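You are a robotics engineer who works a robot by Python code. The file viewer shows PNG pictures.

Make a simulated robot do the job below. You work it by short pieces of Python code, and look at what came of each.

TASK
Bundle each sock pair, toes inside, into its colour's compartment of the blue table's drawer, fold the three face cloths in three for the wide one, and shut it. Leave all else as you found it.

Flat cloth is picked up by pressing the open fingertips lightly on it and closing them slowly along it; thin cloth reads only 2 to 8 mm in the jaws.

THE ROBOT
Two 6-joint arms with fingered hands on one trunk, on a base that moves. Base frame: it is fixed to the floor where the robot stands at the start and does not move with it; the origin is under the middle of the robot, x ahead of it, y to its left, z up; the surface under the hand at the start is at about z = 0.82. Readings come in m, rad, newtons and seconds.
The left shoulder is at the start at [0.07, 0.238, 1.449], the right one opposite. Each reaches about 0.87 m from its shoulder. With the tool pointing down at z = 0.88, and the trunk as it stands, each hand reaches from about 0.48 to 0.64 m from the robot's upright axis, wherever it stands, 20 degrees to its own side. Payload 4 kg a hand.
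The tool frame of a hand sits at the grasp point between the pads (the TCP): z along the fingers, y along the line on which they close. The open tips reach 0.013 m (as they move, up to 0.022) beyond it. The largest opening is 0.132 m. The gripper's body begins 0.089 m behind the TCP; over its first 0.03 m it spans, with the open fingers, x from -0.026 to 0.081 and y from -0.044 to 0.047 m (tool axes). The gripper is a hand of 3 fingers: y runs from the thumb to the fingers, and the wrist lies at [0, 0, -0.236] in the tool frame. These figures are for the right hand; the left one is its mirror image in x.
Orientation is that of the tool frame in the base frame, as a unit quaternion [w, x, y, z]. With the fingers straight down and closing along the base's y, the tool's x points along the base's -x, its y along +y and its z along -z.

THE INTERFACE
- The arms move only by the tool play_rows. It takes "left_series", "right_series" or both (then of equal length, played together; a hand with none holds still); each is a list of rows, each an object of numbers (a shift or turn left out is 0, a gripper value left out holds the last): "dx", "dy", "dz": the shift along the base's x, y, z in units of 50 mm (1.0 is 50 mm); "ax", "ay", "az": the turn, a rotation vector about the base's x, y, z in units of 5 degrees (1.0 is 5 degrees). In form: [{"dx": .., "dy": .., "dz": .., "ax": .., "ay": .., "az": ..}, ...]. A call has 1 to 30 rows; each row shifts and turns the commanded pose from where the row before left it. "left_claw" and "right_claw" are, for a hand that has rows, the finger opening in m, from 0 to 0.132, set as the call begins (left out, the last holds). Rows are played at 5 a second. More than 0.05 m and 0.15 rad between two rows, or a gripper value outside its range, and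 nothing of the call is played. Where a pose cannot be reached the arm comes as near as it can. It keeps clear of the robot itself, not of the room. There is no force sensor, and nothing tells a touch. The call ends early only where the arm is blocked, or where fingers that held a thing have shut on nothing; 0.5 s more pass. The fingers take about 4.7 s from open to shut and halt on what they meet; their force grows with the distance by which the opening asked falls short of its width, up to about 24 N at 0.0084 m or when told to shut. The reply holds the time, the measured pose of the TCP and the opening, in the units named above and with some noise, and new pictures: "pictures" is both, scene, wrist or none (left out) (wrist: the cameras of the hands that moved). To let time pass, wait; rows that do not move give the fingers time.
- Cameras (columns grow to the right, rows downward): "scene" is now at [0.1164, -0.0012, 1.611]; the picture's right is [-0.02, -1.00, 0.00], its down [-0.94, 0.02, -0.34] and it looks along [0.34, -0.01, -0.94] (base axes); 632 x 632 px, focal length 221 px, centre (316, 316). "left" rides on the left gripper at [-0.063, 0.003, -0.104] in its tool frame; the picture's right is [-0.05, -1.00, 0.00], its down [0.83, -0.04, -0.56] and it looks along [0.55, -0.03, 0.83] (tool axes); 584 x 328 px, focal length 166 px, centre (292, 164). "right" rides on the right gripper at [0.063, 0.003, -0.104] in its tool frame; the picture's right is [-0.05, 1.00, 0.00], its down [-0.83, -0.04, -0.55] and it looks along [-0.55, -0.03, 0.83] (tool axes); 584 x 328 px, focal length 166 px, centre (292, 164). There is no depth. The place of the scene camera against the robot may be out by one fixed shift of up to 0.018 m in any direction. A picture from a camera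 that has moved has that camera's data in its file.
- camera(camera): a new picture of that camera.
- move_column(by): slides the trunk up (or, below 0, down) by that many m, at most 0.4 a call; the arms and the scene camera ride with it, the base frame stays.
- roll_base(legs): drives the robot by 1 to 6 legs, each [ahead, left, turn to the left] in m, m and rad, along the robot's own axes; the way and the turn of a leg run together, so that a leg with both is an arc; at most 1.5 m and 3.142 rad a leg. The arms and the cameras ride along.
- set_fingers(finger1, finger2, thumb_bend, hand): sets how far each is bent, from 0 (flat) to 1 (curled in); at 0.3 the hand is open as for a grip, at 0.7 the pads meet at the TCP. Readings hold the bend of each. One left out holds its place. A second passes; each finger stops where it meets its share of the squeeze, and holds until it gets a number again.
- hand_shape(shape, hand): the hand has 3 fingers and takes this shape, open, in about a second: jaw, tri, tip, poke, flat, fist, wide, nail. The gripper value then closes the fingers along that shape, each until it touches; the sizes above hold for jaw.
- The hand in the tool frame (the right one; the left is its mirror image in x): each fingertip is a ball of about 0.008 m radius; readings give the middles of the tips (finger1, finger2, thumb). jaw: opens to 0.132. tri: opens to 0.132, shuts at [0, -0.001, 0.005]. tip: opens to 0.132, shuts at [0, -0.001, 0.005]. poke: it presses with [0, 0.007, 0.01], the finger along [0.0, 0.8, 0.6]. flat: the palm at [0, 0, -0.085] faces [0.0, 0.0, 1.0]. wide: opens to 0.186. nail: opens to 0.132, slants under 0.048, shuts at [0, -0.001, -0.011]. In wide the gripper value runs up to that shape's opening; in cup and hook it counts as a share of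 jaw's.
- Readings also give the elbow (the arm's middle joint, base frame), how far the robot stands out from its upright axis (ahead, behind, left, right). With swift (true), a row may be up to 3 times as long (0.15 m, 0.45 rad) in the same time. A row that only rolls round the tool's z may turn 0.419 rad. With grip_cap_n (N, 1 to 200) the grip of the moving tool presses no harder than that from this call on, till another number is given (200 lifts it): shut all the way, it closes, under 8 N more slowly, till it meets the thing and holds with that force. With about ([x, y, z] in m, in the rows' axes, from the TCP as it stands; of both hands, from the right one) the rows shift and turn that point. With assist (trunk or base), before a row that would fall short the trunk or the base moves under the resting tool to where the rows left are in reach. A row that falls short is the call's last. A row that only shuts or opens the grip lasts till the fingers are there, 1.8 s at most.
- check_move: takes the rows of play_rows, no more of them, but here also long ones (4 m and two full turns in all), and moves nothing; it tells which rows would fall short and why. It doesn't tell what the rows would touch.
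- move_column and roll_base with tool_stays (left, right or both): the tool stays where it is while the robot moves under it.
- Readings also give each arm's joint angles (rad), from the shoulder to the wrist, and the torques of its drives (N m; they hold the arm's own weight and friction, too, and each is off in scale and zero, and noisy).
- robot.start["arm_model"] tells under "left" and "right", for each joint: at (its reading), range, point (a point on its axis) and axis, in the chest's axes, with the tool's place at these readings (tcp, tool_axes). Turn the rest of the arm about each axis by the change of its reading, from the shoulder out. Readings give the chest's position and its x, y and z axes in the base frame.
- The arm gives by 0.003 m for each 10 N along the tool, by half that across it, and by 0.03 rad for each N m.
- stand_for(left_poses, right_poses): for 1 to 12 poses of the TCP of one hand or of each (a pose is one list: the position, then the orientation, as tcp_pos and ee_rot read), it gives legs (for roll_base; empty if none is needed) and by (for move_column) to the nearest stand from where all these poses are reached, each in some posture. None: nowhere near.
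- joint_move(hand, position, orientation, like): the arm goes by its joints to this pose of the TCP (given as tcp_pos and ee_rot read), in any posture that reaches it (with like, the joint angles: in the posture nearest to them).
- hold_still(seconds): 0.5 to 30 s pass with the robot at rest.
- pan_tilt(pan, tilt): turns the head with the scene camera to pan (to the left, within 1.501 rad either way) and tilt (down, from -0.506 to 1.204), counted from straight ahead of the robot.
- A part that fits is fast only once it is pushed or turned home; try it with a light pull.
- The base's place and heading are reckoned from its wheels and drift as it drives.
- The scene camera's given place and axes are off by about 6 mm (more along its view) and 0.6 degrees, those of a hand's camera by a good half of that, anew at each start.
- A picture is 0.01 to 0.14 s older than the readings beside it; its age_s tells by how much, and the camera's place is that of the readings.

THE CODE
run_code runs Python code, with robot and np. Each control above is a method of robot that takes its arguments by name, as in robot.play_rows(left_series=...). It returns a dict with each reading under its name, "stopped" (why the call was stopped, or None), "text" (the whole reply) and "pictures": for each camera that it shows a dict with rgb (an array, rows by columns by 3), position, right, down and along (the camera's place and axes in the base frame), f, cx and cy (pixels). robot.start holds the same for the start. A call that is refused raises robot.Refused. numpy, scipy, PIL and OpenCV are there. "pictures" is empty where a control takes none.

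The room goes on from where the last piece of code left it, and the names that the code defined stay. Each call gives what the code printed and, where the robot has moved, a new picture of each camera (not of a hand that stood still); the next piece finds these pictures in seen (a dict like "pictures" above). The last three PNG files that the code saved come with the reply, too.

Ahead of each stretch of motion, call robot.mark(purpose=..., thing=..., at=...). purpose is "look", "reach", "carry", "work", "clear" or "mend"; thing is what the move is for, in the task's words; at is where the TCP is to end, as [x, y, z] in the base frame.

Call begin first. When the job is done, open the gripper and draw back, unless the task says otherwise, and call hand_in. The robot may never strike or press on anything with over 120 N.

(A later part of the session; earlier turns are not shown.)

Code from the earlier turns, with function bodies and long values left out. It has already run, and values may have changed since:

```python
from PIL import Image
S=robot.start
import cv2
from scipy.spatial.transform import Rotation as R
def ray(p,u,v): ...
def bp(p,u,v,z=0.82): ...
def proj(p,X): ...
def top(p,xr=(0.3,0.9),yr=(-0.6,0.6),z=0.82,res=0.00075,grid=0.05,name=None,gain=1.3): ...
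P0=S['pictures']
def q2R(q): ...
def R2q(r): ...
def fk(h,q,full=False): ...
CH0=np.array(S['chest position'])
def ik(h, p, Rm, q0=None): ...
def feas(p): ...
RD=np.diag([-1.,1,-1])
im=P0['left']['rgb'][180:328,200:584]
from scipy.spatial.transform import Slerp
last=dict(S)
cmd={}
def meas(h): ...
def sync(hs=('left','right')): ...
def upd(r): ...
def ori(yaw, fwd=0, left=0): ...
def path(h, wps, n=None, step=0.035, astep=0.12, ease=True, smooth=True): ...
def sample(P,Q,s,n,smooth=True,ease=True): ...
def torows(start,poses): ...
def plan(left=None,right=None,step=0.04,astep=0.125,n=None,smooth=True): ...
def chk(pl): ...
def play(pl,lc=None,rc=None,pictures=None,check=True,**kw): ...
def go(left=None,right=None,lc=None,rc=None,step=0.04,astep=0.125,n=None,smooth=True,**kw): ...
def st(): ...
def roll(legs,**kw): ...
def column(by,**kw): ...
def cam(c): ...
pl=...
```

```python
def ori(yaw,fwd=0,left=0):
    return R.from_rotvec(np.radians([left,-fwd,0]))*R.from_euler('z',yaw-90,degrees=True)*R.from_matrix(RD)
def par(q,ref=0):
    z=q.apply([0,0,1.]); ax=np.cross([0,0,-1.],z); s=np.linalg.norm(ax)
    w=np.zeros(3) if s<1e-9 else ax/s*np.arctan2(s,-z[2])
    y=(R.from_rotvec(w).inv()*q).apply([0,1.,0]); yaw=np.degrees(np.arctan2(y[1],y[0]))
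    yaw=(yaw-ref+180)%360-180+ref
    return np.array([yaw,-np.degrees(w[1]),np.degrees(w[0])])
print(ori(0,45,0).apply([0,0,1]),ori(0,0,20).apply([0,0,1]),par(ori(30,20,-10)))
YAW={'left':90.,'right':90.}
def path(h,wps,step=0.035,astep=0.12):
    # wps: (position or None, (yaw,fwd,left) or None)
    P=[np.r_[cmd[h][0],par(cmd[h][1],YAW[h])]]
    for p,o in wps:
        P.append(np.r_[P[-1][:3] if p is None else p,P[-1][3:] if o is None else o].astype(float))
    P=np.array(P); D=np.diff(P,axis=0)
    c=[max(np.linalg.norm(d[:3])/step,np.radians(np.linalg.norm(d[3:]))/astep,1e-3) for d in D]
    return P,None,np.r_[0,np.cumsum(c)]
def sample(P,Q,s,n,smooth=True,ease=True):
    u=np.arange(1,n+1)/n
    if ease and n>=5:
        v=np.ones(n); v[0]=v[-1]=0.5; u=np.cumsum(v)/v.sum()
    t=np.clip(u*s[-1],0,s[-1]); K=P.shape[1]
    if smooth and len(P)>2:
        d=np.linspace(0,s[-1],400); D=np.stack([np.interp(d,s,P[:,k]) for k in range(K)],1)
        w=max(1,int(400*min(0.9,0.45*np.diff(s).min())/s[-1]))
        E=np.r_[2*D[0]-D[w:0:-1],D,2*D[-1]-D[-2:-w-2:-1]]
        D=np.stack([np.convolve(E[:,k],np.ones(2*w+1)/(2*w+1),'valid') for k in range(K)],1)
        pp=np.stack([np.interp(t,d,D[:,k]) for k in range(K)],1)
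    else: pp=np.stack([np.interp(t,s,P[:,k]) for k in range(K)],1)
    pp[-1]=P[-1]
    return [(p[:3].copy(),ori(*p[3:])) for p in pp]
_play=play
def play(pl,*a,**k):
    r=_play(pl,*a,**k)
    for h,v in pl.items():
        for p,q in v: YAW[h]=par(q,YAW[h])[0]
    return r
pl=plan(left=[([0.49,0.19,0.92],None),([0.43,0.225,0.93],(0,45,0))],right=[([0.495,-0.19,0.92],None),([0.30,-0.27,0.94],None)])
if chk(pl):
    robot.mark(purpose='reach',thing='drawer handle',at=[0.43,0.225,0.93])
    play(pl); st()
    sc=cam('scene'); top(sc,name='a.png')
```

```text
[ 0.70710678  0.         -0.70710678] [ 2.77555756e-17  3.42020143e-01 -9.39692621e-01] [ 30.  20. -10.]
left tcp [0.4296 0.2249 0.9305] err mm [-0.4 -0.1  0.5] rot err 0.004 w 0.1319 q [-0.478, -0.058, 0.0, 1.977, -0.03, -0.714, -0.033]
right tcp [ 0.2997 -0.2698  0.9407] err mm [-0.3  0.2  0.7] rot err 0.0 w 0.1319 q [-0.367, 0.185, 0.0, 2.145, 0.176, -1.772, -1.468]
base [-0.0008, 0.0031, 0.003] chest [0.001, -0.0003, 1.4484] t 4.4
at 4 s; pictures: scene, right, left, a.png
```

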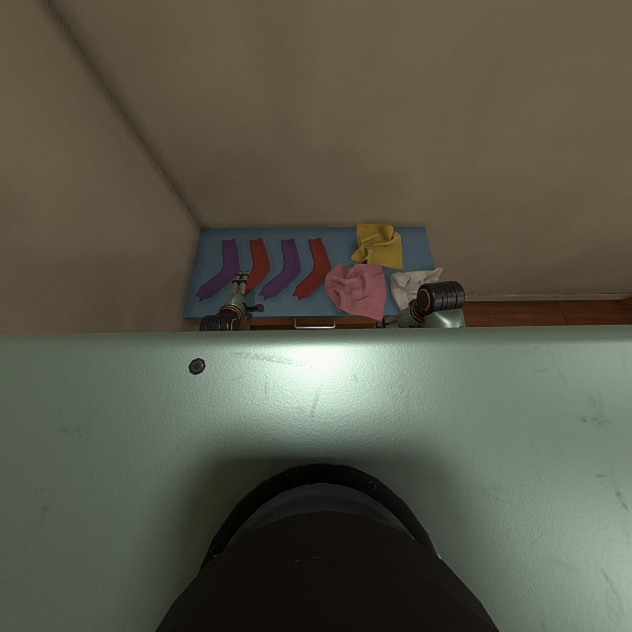

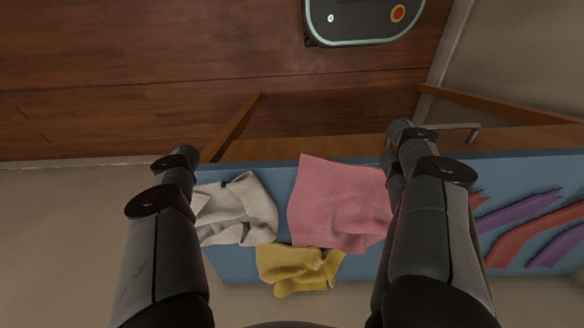

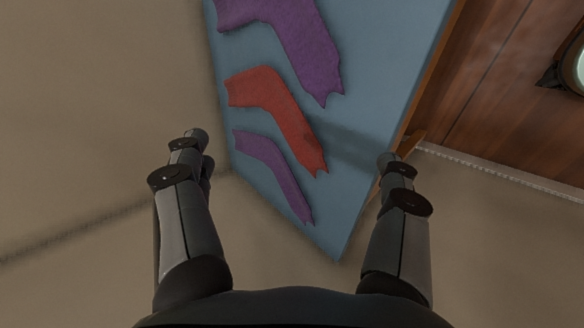

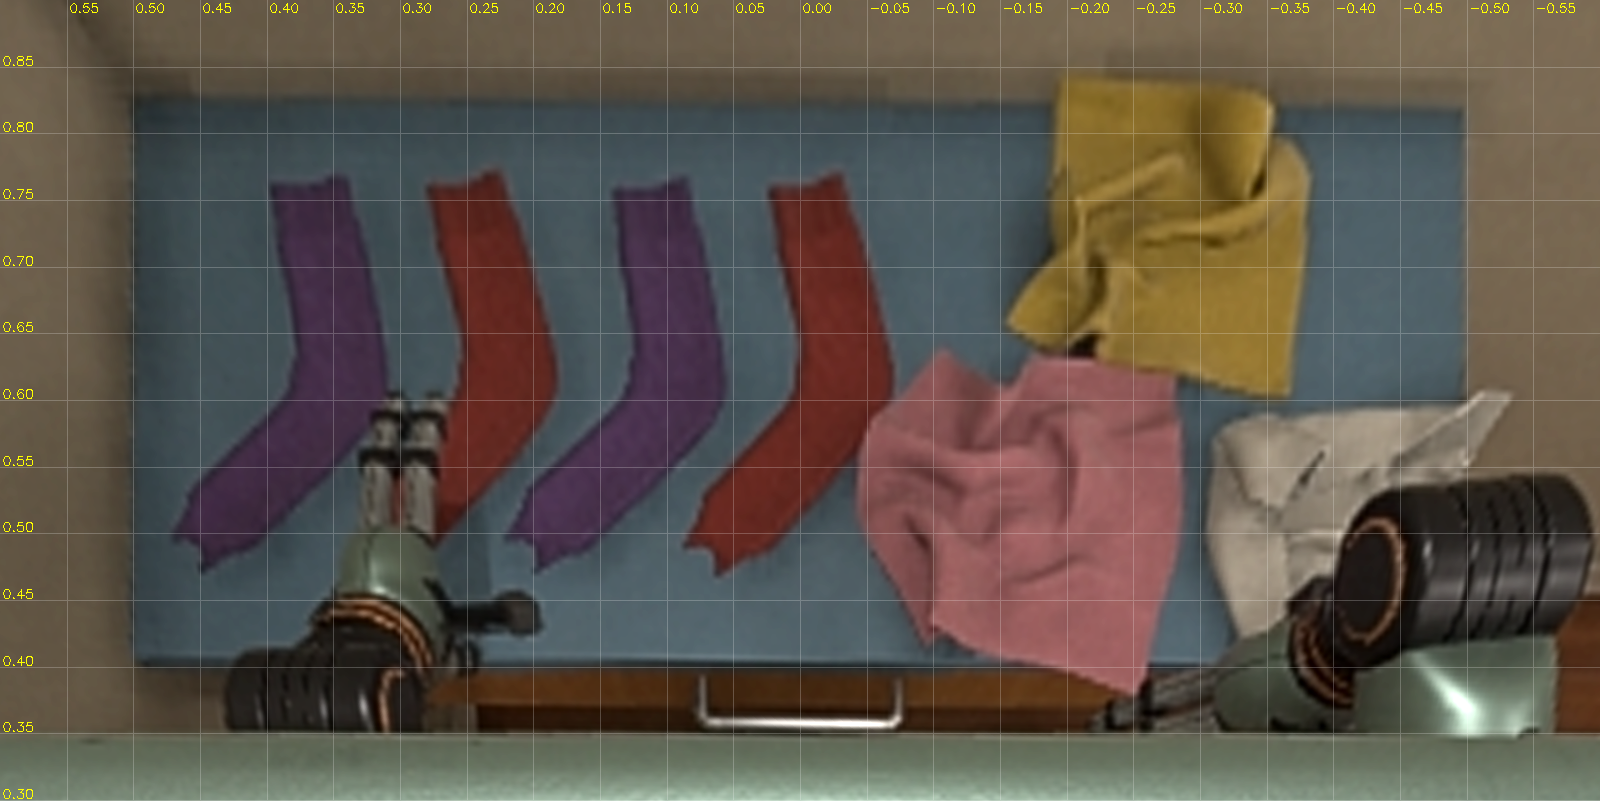

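```python
P1=dict(seen); P1['scene2']=sc
robot.mark(purpose='reach',thing='drawer handle',at=[0.25,0.01,0.93])
r=roll([[-0.18,-0.215,0]]); st()
P2={c:cam(c) for c in('scene','left','right')}
def crop(p,box,k,name,gain=1.5):
    im=p['rgb'][box[1]:box[3],box[0]:box[2]]
    im=cv2.resize(np.clip(im*float(gain),0,255).astype(np.uint8),None,fx=k,fy=k,interpolation=cv2.INTER_CUBIC)
    stp=10 if k>=6 else 20
    for u in range((box[0]//stp+1)*stp,box[2],stp):
        c=int((u-box[0]+0.5)*k); cv2.line(im,(c,0),(c,8),(255,255,0),1); cv2.putText(im,str(u),(c-12,20),0,0.4,(255,255,0),1)
    for v in range((box[1]//stp+1)*stp,box[3],stp):
        c=int((v-box[1]+0.5)*k); cv2.line(im,(0,c),(8,c),(255,255,0),1); cv2.putText(im,str(v),(10,c+4),0,0.4,(255,255,0),1)
    if name: Image.fromarray(im).save(name)
    return im
crop(P2['scene'],(130,170,400,330),6,'a.png')
crop(P2['left'],(200,0,584,328),3,'b.png')
crop(P1['right'],(380,90,584,200),8,'c.png');
```

```text
left tcp [0.2483 0.0125 0.9311] err mm [0. 0. 0.] rot err 0.0 w 0.1319 q [-0.476, -0.059, 0.0, 1.977, -0.03, -0.716, -0.031]
right tcp [ 0.1191 -0.4821  0.9406] err mm [0. 0. 0.] rot err 0.0 w 0.1319 q [-0.365, 0.183, 0.0, 2.145, 0.175, -1.772, -1.47]
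base [-0.1841, -0.2128, 0.003] chest [-0.1805, -0.2135, 1.4484] t 6.8
at 7 s; pictures: scene, right, left, a.png, b.png, c.png
```

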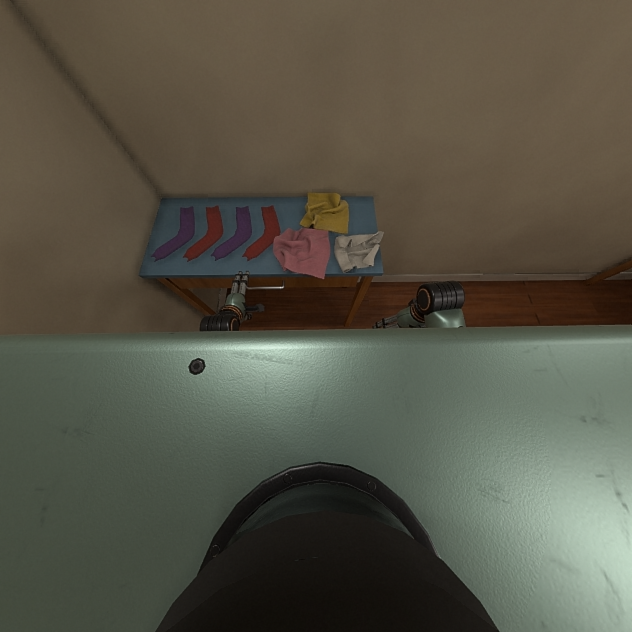

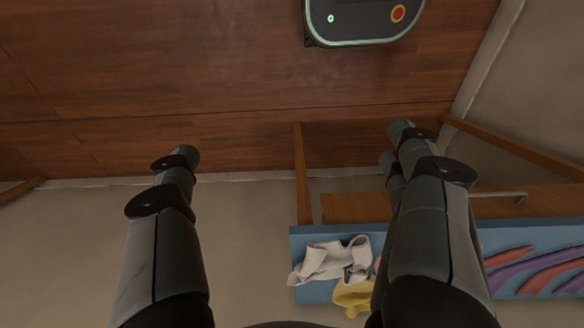

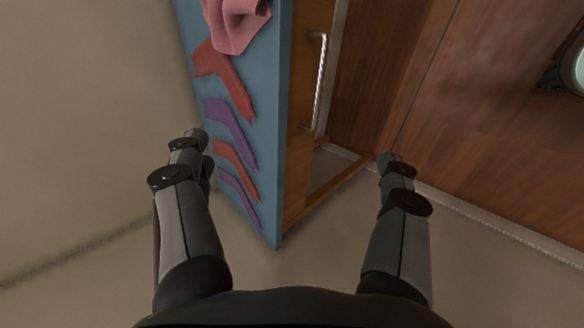

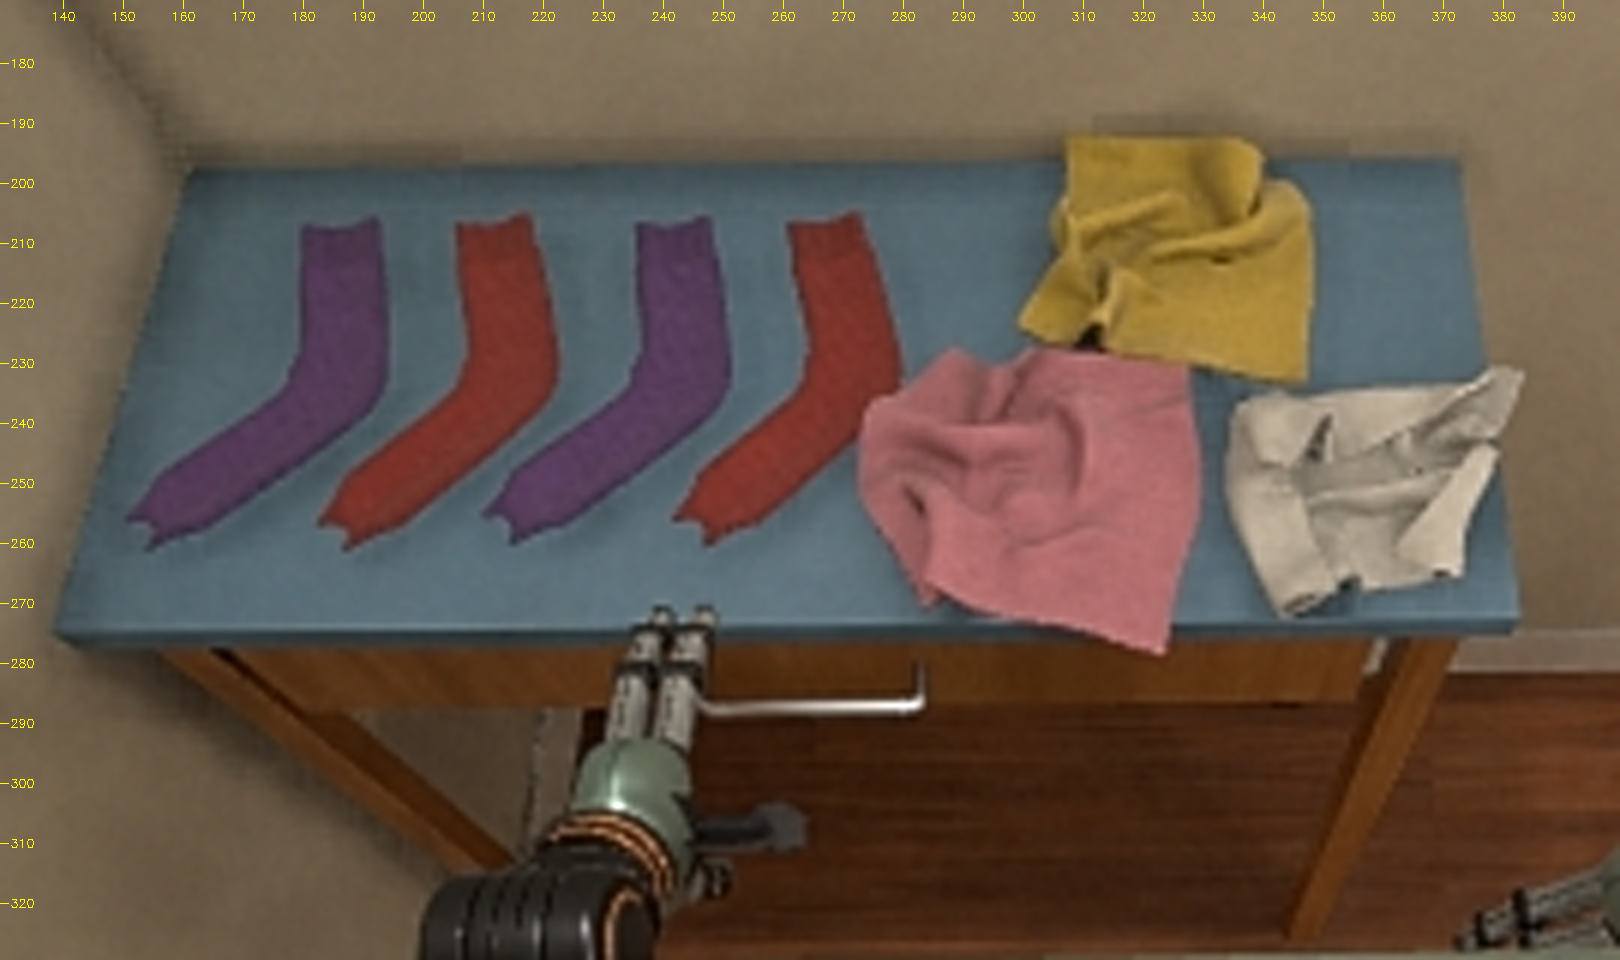

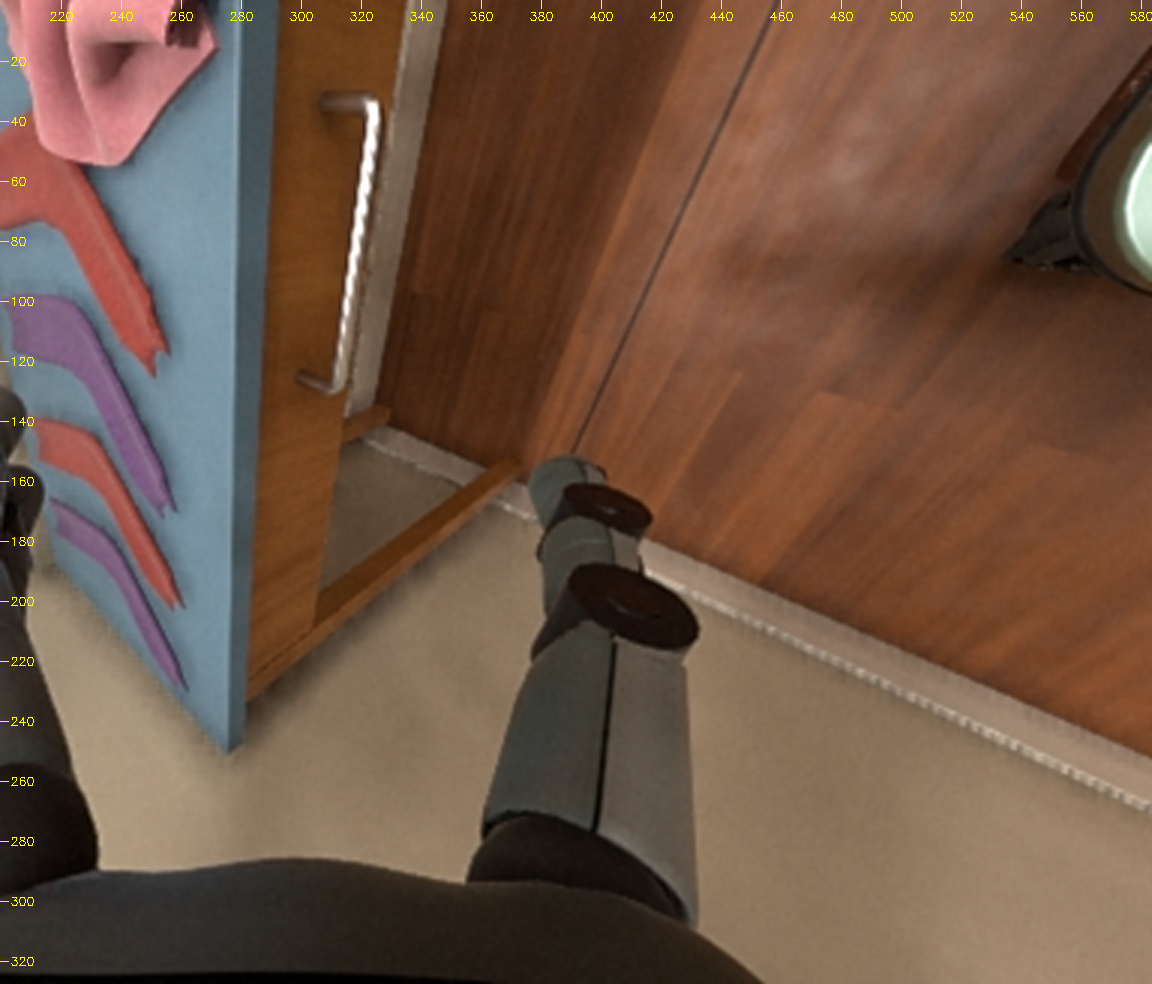

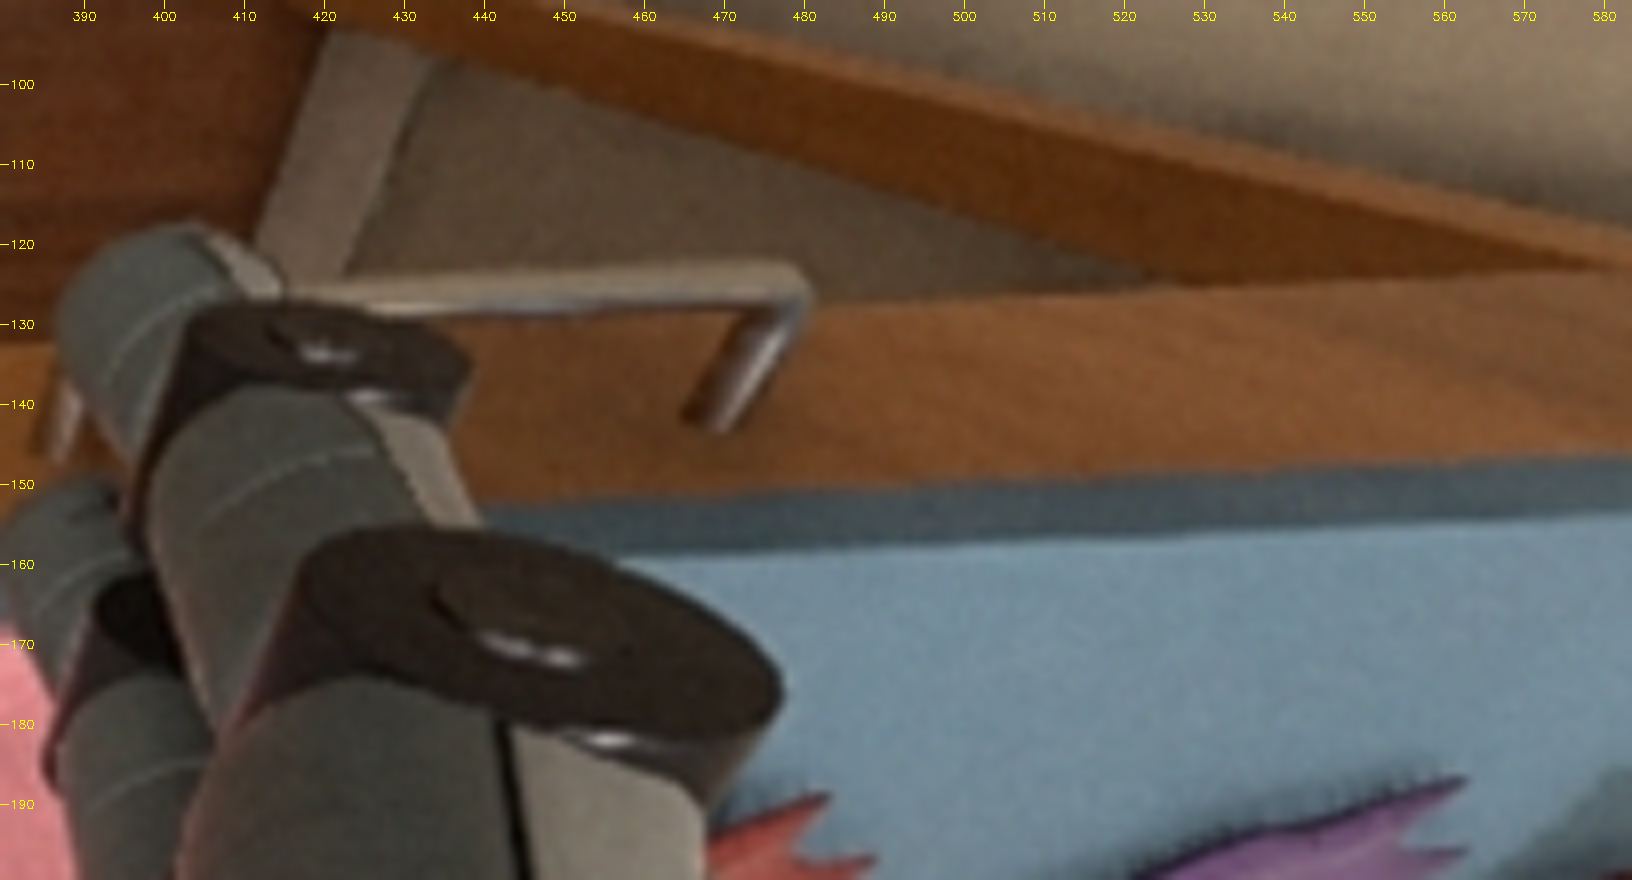

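```python
def tri(obs):
    A=np.zeros((3,3)); b=np.zeros(3)
    for p,u,v in obs:
        o,d=ray(p,u,v); d=d/np.linalg.norm(d); M=np.eye(3)-np.outer(d,d); A+=M; b+=M@o
    X=np.linalg.solve(A,b)
    for it in range(2):
        A=np.zeros((3,3)); b=np.zeros(3)
        for p,u,v in obs:
            o,d=ray(p,u,v); d=d/np.linalg.norm(d); M=(np.eye(3)-np.outer(d,d))/np.sum((X-o)**2); A+=M; b+=M@o
        X=np.linalg.solve(A,b)
    return X.round(4),[ (proj(p,X)-[u,v]).round(1).tolist() for p,u,v in obs]
print('L corner',tri([(P2['left'],311.5,129),(P1['right'],478,125),(P2['scene'],246.5,287.5),(P1['scene2'],295.5,327.5)]))
print('L corner hands',tri([(P2['left'],311.5,129),(P1['right'],478,125)]))
print('R corner',tri([(P2['left'],324,34),(P2['scene'],283,286.7),(P1['scene2'],334,327.3)]))
print('L post',tri([(P2['left'],299.5,125),(P1['right'],468,142)]))
print('R post',tri([(P2['left'],307,33.5),(P1['right'],385.5,146),(P2['scene'],283,280)]))
print('table corner FL',tri([(P2['left'],275.5,250),(P2['scene'],138.5,274.5),(P1['left'],338,261),(P1['scene2'],183,317.5)]))
print('red toe',tri([(P2['left'],256.5,118),(P0['left'],377,168),(P1['right'],483,188.7)]), tri([(P2['left'],251,125),(P0['left'],361.5,147),(P1['right'],489,197)]))
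print('purple toe',tri([(P2['left'],258.3,170.5),(P0['left'],261.5,158),(P1['right'],563,186.8),(P1['left'],344,94.5)]), tri([(P2['left'],254,172.5),(P0['left'],239.5,136.5),(P1['right'],563,195.8),(P1['left'],324,108)]))
```

```text
L corner (array([0.3718, 0.0771, 0.7455]), [[0.2, 0.2], [-0.4, 3.1], [1.0, 2.9], [0.1, 2.0]])
L corner hands (array([0.3671, 0.0735, 0.7496]), [[0.9, -0.3], [1.1, 1.6]])
R corner (array([ 0.3858, -0.0783,  0.7272]), [[-0.6, -0.0], [0.9, 2.2], [-0.7, -0.4]])
L post (array([0.4032, 0.0772, 0.7458]), [[0.7, -0.2], [0.8, 1.2]])
R post (array([ 0.4108, -0.0787,  0.7364]), [[1.1, -0.3], [0.6, 2.0], [0.9, 2.9]])
table corner FL (array([0.4032, 0.4965, 0.814 ]), [[0.5, 1.4], [2.4, 3.0], [-1.6, -0.5], [1.3, 0.9]])
red toe (array([0.4518, 0.0571, 0.8246]), [[-1.0, -1.4], [-1.3, 0.4], [-1.0, 0.1]]) (array([0.4765, 0.0809, 0.8224]), [[-0.7, -0.6], [-0.8, 0.5], [-2.6, 0.5]])
purple toe (array([0.4568, 0.1922, 0.823 ]), [[0.4, 0.3], [-4.0, 0.6], [-4.5, 0.4], [1.1, -5.0]]) (array([0.481 , 0.2132, 0.8211]), [[0.2, 0.4], [-3.4, 0.6], [-4.9, 0.1], [1.0, -3.9]])
at 7 s; pictures: none, as the robot has not moved
```

```python
robot.mark(purpose='reach',thing='drawer handle',at=[0.33,0.015,0.787])
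column(-0.14); st()
pl=plan(left=[([0.33,0.015,0.787],(0,45,0))],right=[([0.24,-0.53,0.95],(90,40,0))],step=0.03,n=14)
play(pl,lc=0.034,rc=0.06); st()
P3={c:cam(c) for c in('scene','left','right')}
crop(P3['left'],(150,0,450,260),4,'a.png');
print(last['left_fingertips'],last['right_fingertips'])
```

```text
left tcp [0.2488 0.0129 0.7912] err mm [0. 0. 0.] rot err 0.0 w 0.1319 q [-0.476, -0.059, 0.0, 1.977, -0.028, -0.716, -0.033]
right tcp [ 0.1193 -0.4816  0.8013] err mm [0. 0. 0.] rot err 0.0 w 0.1319 q [-0.367, 0.185, 0.0, 2.147, 0.176, -1.772, -1.468]
base [-0.1842, -0.2128, 0.003] chest [-0.1797, -0.2124, 1.3088] t 9.1
left tcp [0.3287 0.0157 0.7869] err mm [-1.3  0.7 -0.1] rot err 0.005 w 0.0334 q [-0.227, -0.037, 0.0, 1.78, -0.03, -0.768, -0.007]
right tcp [ 0.2396 -0.5292  0.9495] err mm [-0.4  0.8 -0.5] rot err 0.002 w 0.06 q [-0.499, 0.901, 0.0, 2.435, 0.319, -1.126, -0.846]
base [-0.1842, -0.2128, 0.003] chest [-0.1792, -0.213, 1.3088] t 12.9
[[-0.0123, 0.025, 0.0053], [0.0117, 0.0244, 0.0047], [0.0006, -0.0263, 0.0039]] [[0.0121, 0.038, 0.0045], [-0.012, 0.038, 0.0041], [0.0001, -0.0387, 0.0041]]
at 13 s; pictures: scene, right, left, a.png
```

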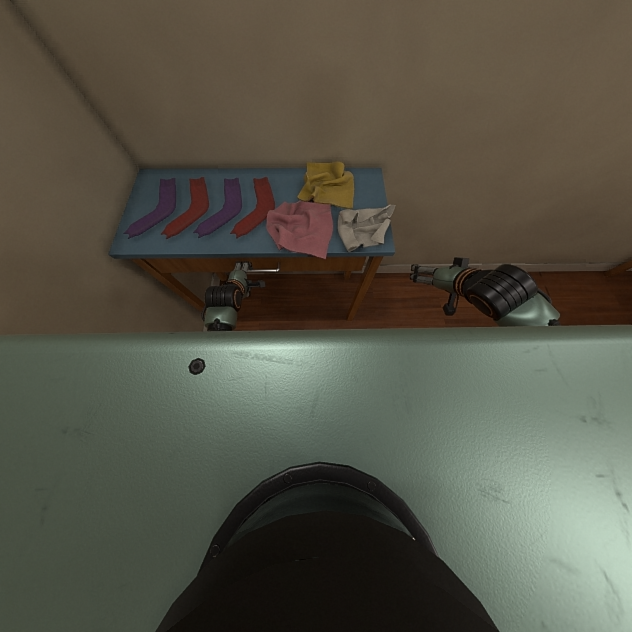

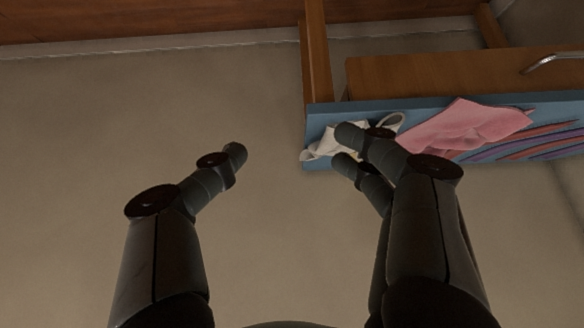

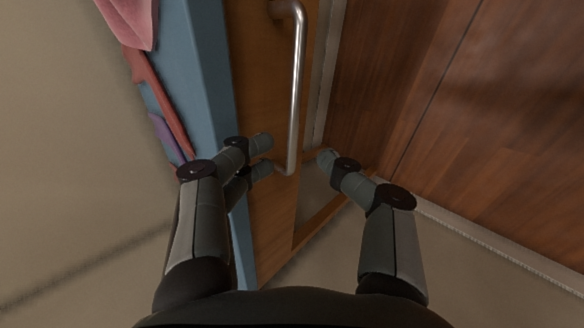

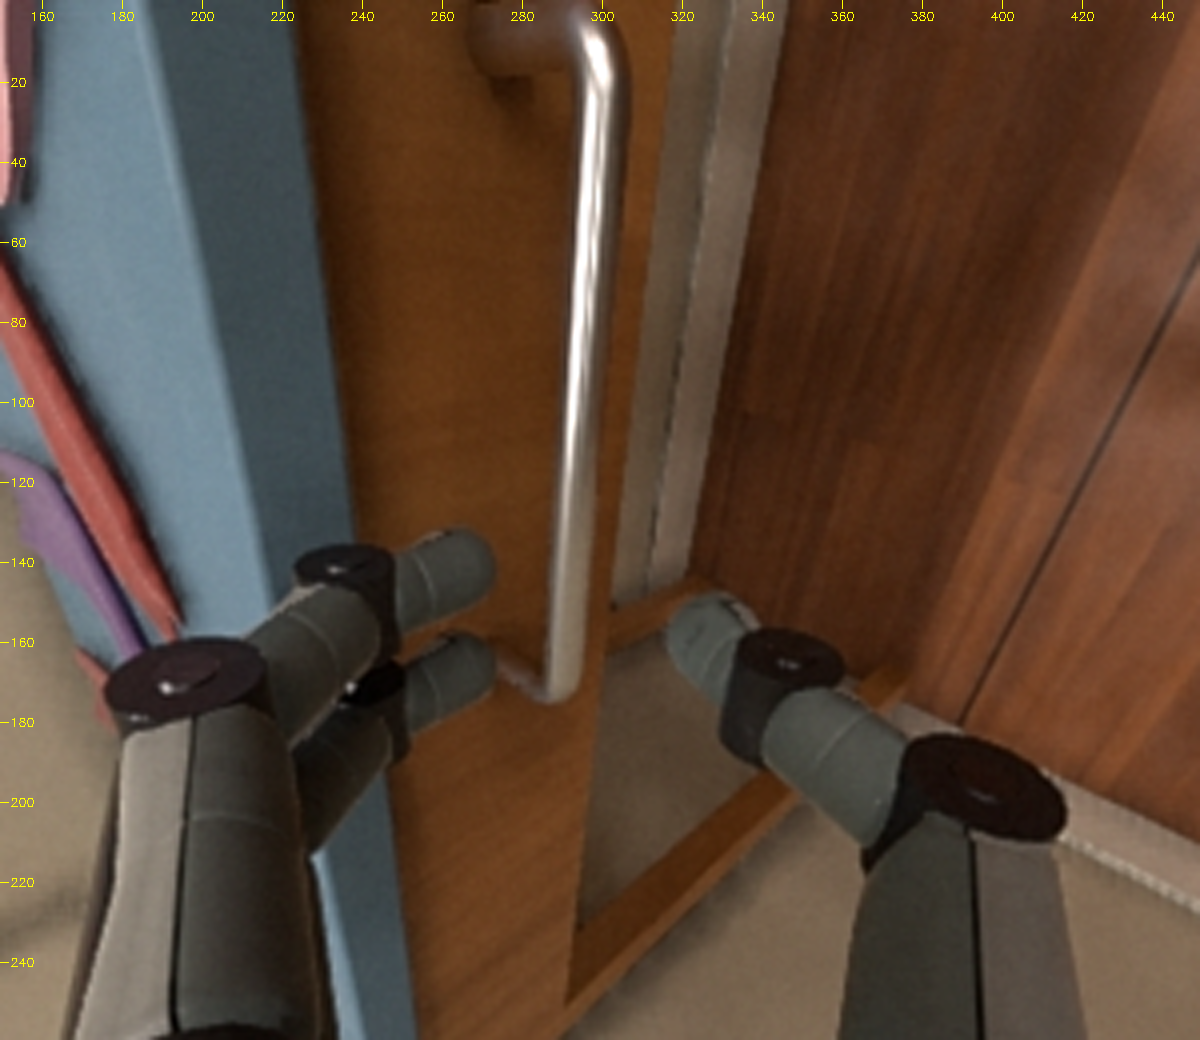

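```python
crop(P3['right'],(480,30,584,110),8,'a.png')
print('L corner',tri([(P2['left'],311.5,129),(P3['left'],290.5,172)]))
print('R corner',tri([(P2['left'],324,34),(P3['left'],300,10),(P3['right'],553,57)]))
print('R post',tri([(P2['left'],307,33.5),(P3['left'],272,9),(P3['right'],523,71)]))
for h in ['left','right']:
    p,q=meas(h); print(h,[proj(P3[h],p+q.apply(t)).round(1) for t in last[h+'_fingertips']])
# lines: planes through camera and the bar / table edge
def plane(p,a,b):
    o,d1=ray(p,*a); _,d2=ray(p,*b); n=np.cross(d1,d2); return n/np.linalg.norm(n),o
def line_at(pl1,pl2,y):
    A=np.array([pl1[0],pl2[0],[0,1,0]]); return np.linalg.solve(A,[pl1[0]@pl1[1],pl2[0]@pl2[1],y]).round(4)
print('bar',line_at(plane(P2['left'],(324,40),(312.3,125)),plane(P3['left'],(299.3,30),(291,165)),0.015))
print('edge',line_at(plane(P2['left'],(279.5,10),(275.7,245)),plane(P3['left'],(185,5),(216,145)),0.015))
```

```text
L corner (array([0.3793, 0.0821, 0.7346]), [[0.4, 0.2], [-0.2, -0.1]])
R corner (array([ 0.3708, -0.0742,  0.7437]), [[0.5, 2.0], [-0.1, -1.1], [-2.1, 1.6]])
R post (array([ 0.4077, -0.0776,  0.7395]), [[1.2, 0.4], [-0.2, -0.1], [-2.0, 2.6]])
left [array([257.9, 138. ]), array([260.5, 166.5]), array([327.4, 157.7])]
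right [array([345.4, 137.5]), array([341.7, 165.9]), array([241.5, 157.2])]
bar [0.3789 0.015  0.7345]
edge [0.399  0.015  0.8129]
at 13 s; pictures: a.png
```

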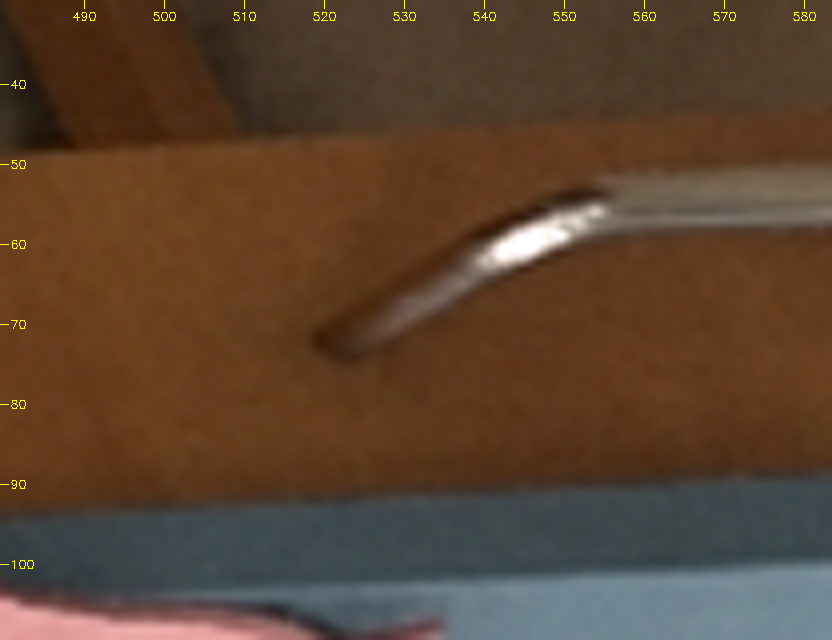

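```python
robot.mark(purpose='reach',thing='drawer handle',at=[0.379,0.015,0.736])
r=go(left=[([0.379,0.015,0.736],(0,47,0))],lc=0.027,n=6,pictures='wrist'); st()
crop(r['pictures']['left'],(150,0,450,260),3,'a.png')
r=go(left=[(None,None)],lc=0.0,n=5,pictures='wrist'); st(); print(last['left_fingertips'],last['left_joint torques'])
crop(r['pictures']['left'],(150,0,450,260),3,'b.png');
```

```text
left tcp [0.3778 0.0159 0.7366] err mm [-1.2  0.9  0.6] rot err 0.005 w 0.027 q [-0.061, -0.024, 0.0, 1.442, -0.03, -0.559, 0.0]
right tcp [ 0.2396 -0.5298  0.9493] err mm [-0.4  0.2 -0.7] rot err 0.004 w 0.06 q [-0.503, 0.909, 0.0, 2.435, 0.319, -1.121, -0.84]
base [-0.1842, -0.2128, 0.003] chest [-0.1788, -0.213, 1.3088] t 14.5
left tcp [0.379  0.0158 0.7333] err mm [ 0.   0.8 -2.7] rot err 0.007 w 0.0 q [-0.058, -0.024, 0.0, 1.431, -0.03, -0.555, 0.0]
right tcp [ 0.2403 -0.5293  0.9491] err mm [ 0.3  0.7 -0.9] rot err 0.002 w 0.06 q [-0.504, 0.913, 0.0, 2.436, 0.318, -1.121, -0.834]
base [-0.1841, -0.2128, 0.003] chest [-0.1769, -0.2126, 1.3087] t 16.6
[[-0.012, 0.0038, 0.0025], [0.0129, 0.0045, 0.0037], [-0.0005, -0.0023, 0.0008]] [5.77, -0.07, -0.58, 8.27, 0.0, 1.01, 0.07]
at 17 s; pictures: scene, left, a.png, b.png
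```

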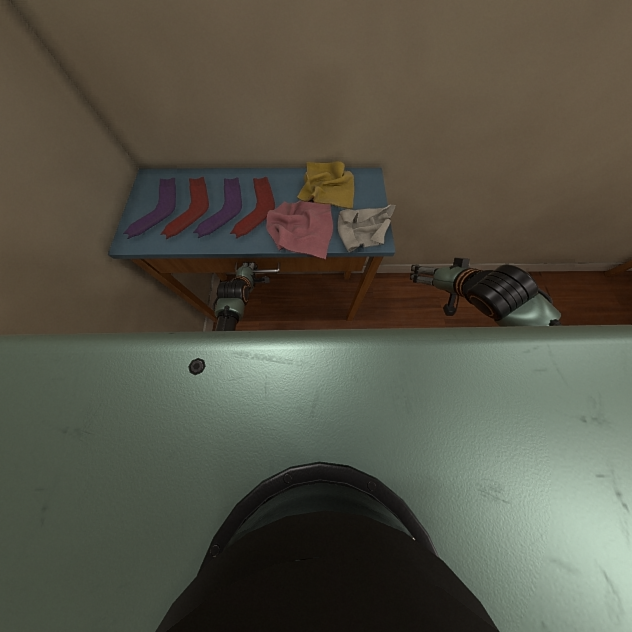

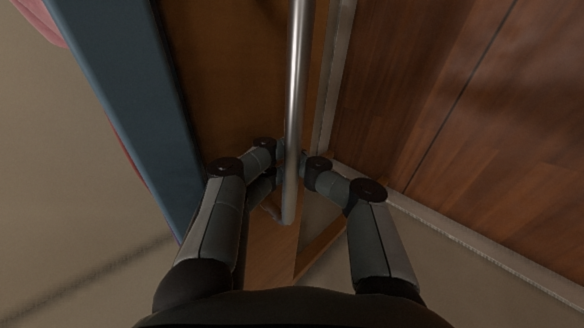

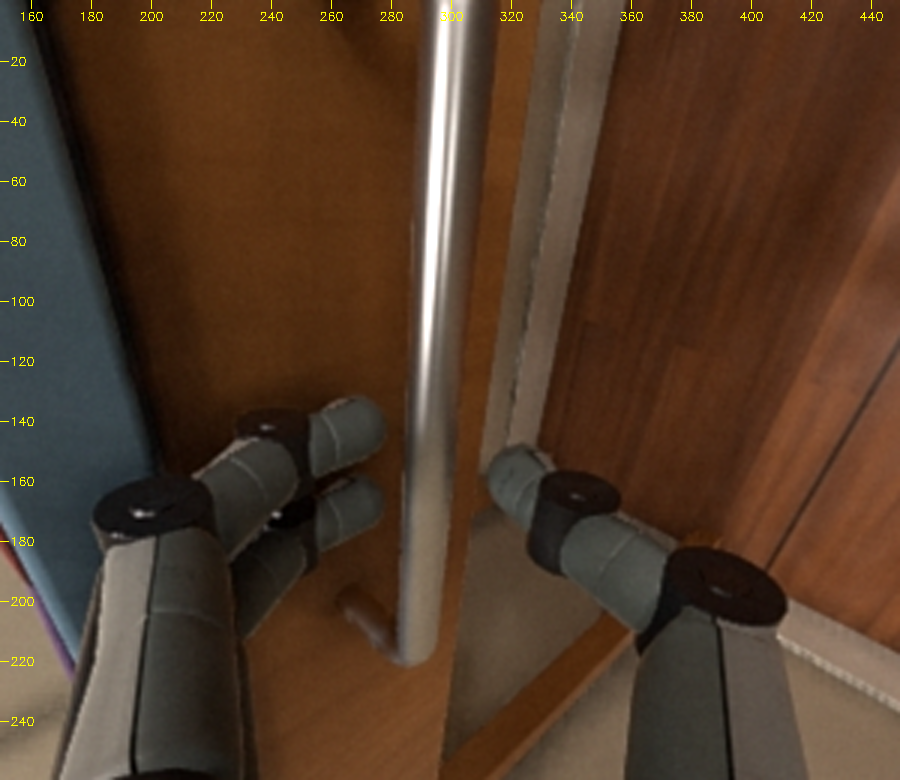

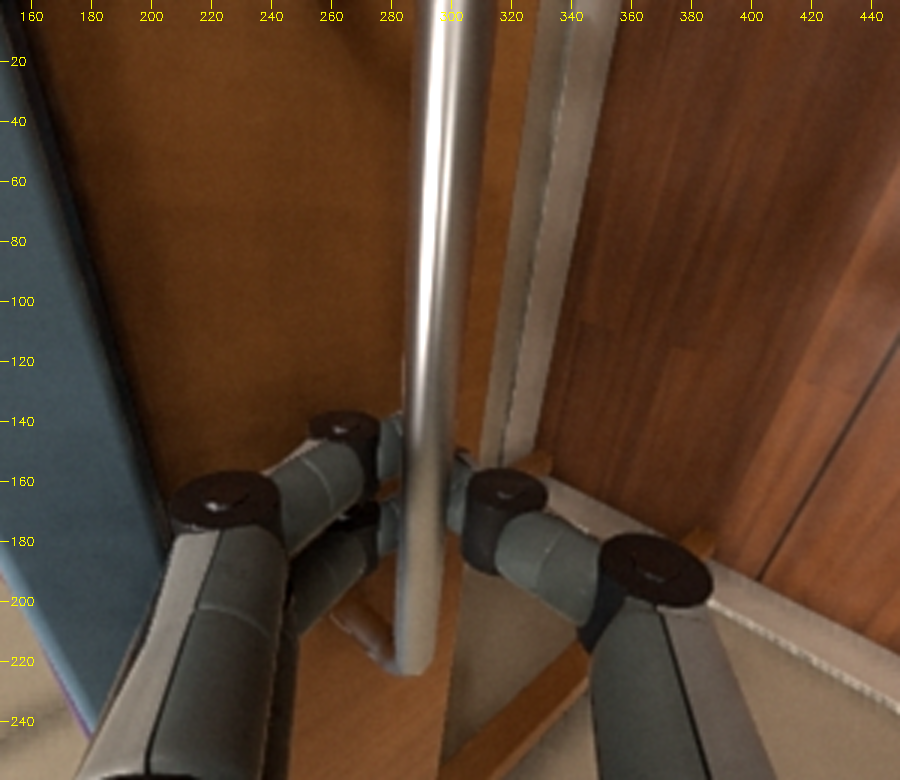

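```python
robot.mark(purpose='work',thing='drawer',at=[0.169,0.015,0.737])
r=go(left=[([0.169,0.015,0.737],None)],step=0.018,pictures='wrist'); st(); print(last['left_fingertips'],last['left_joint torques'])
P4={c:cam(c) for c in('scene','left','right')}
crop(P4['scene'],(100,150,410,340),5,'a.png');
```

```text
left tcp [0.1694 0.0164 0.7337] err mm [ 0.4  1.4 -3.3] rot err 0.007 w 0.0 q [-0.67, -0.037, 0.0, 1.868, -0.005, -0.379, -0.035]
right tcp [ 0.24   -0.5295  0.9492] err mm [ 0.   0.5 -0.8] rot err 0.004 w 0.06 q [-0.501, 0.908, 0.0, 2.433, 0.319, -1.122, -0.841]
base [-0.1842, -0.2128, 0.003] chest [-0.1786, -0.2124, 1.3088] t 19.6
[[-0.012, 0.0043, 0.0038], [0.0126, 0.0032, 0.0033], [-0.0005, -0.0023, 0.0008]] [-4.05, -0.78, -0.67, 7.91, 0.18, 1.22, 0.02]
at 20 s; pictures: scene, left, a.png
```

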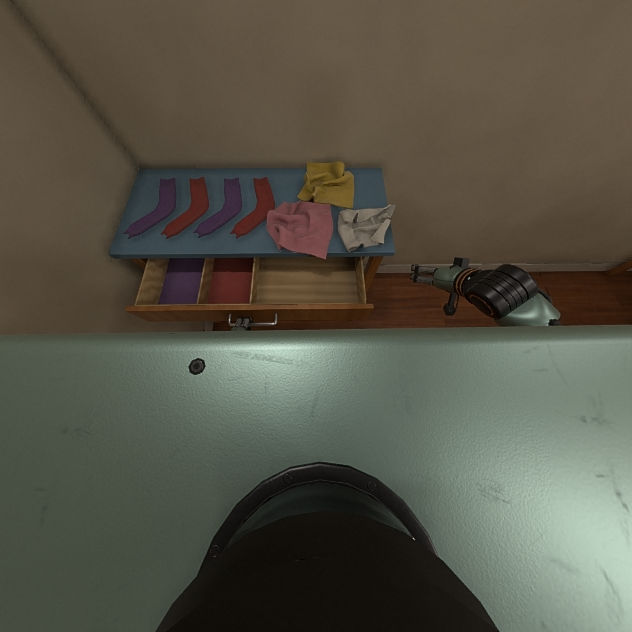

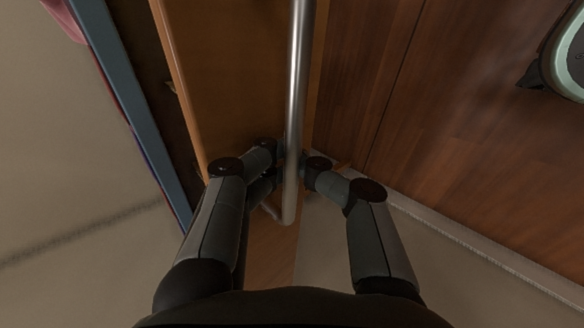

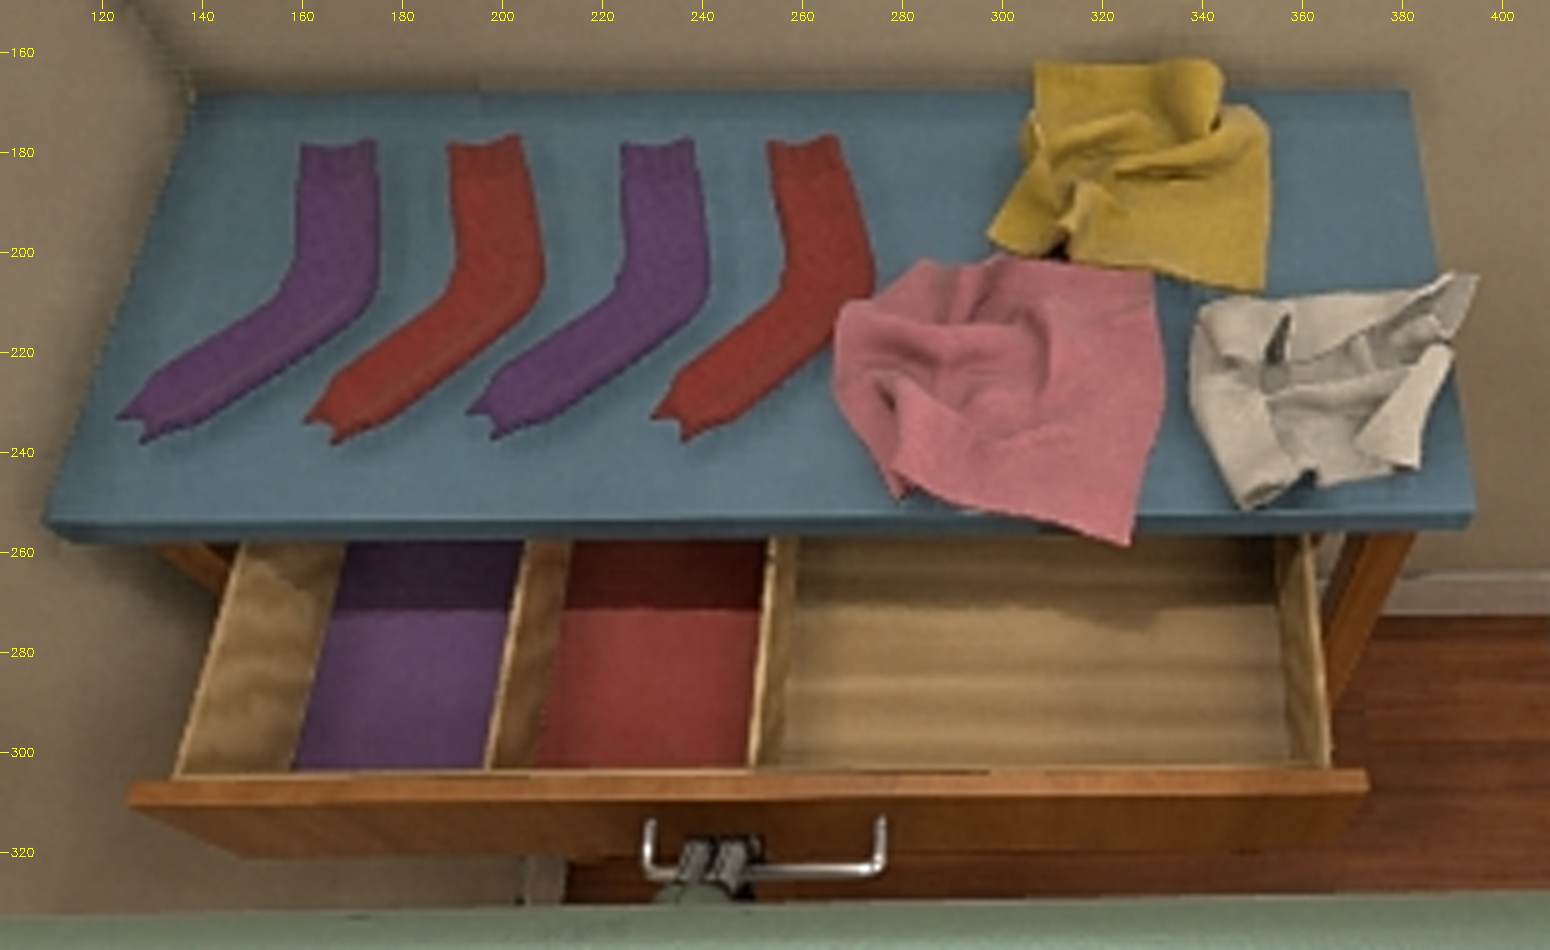

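```python
robot.mark(purpose='work',thing='drawer',at=[0.11,0.015,0.737])
r=go(left=[([0.11,0.015,0.736],None)],step=0.008,pictures='wrist'); st(); print(last['left_fingertips'],last['left_joint torques'])
P5={c:cam(c) for c in('scene','left','right')}
crop(P5['scene'],(100,150,410,340),5,'a.png');
```

```text
left tcp [0.1103 0.0165 0.7337] err mm [ 0.3  1.5 -2.3] rot err 0.004 w 0.0 q [-0.831, -0.037, 0.0, 1.911, 0.014, -0.262, -0.054]
right tcp [ 0.2398 -0.5295  0.9493] err mm [-0.2  0.5 -0.7] rot err 0.002 w 0.06 q [-0.501, 0.908, 0.0, 2.433, 0.319, -1.121, -0.841]
base [-0.1842, -0.2128, 0.003] chest [-0.1789, -0.2124, 1.3088] t 21.6
[[-0.0118, 0.0026, 0.0033], [0.0126, 0.0032, 0.0033], [-0.0009, -0.0029, 0.0025]] [-6.94, -0.31, -0.62, 6.97, 0.19, 1.08, 0.03]
at 22 s; pictures: scene, left, a.png
```

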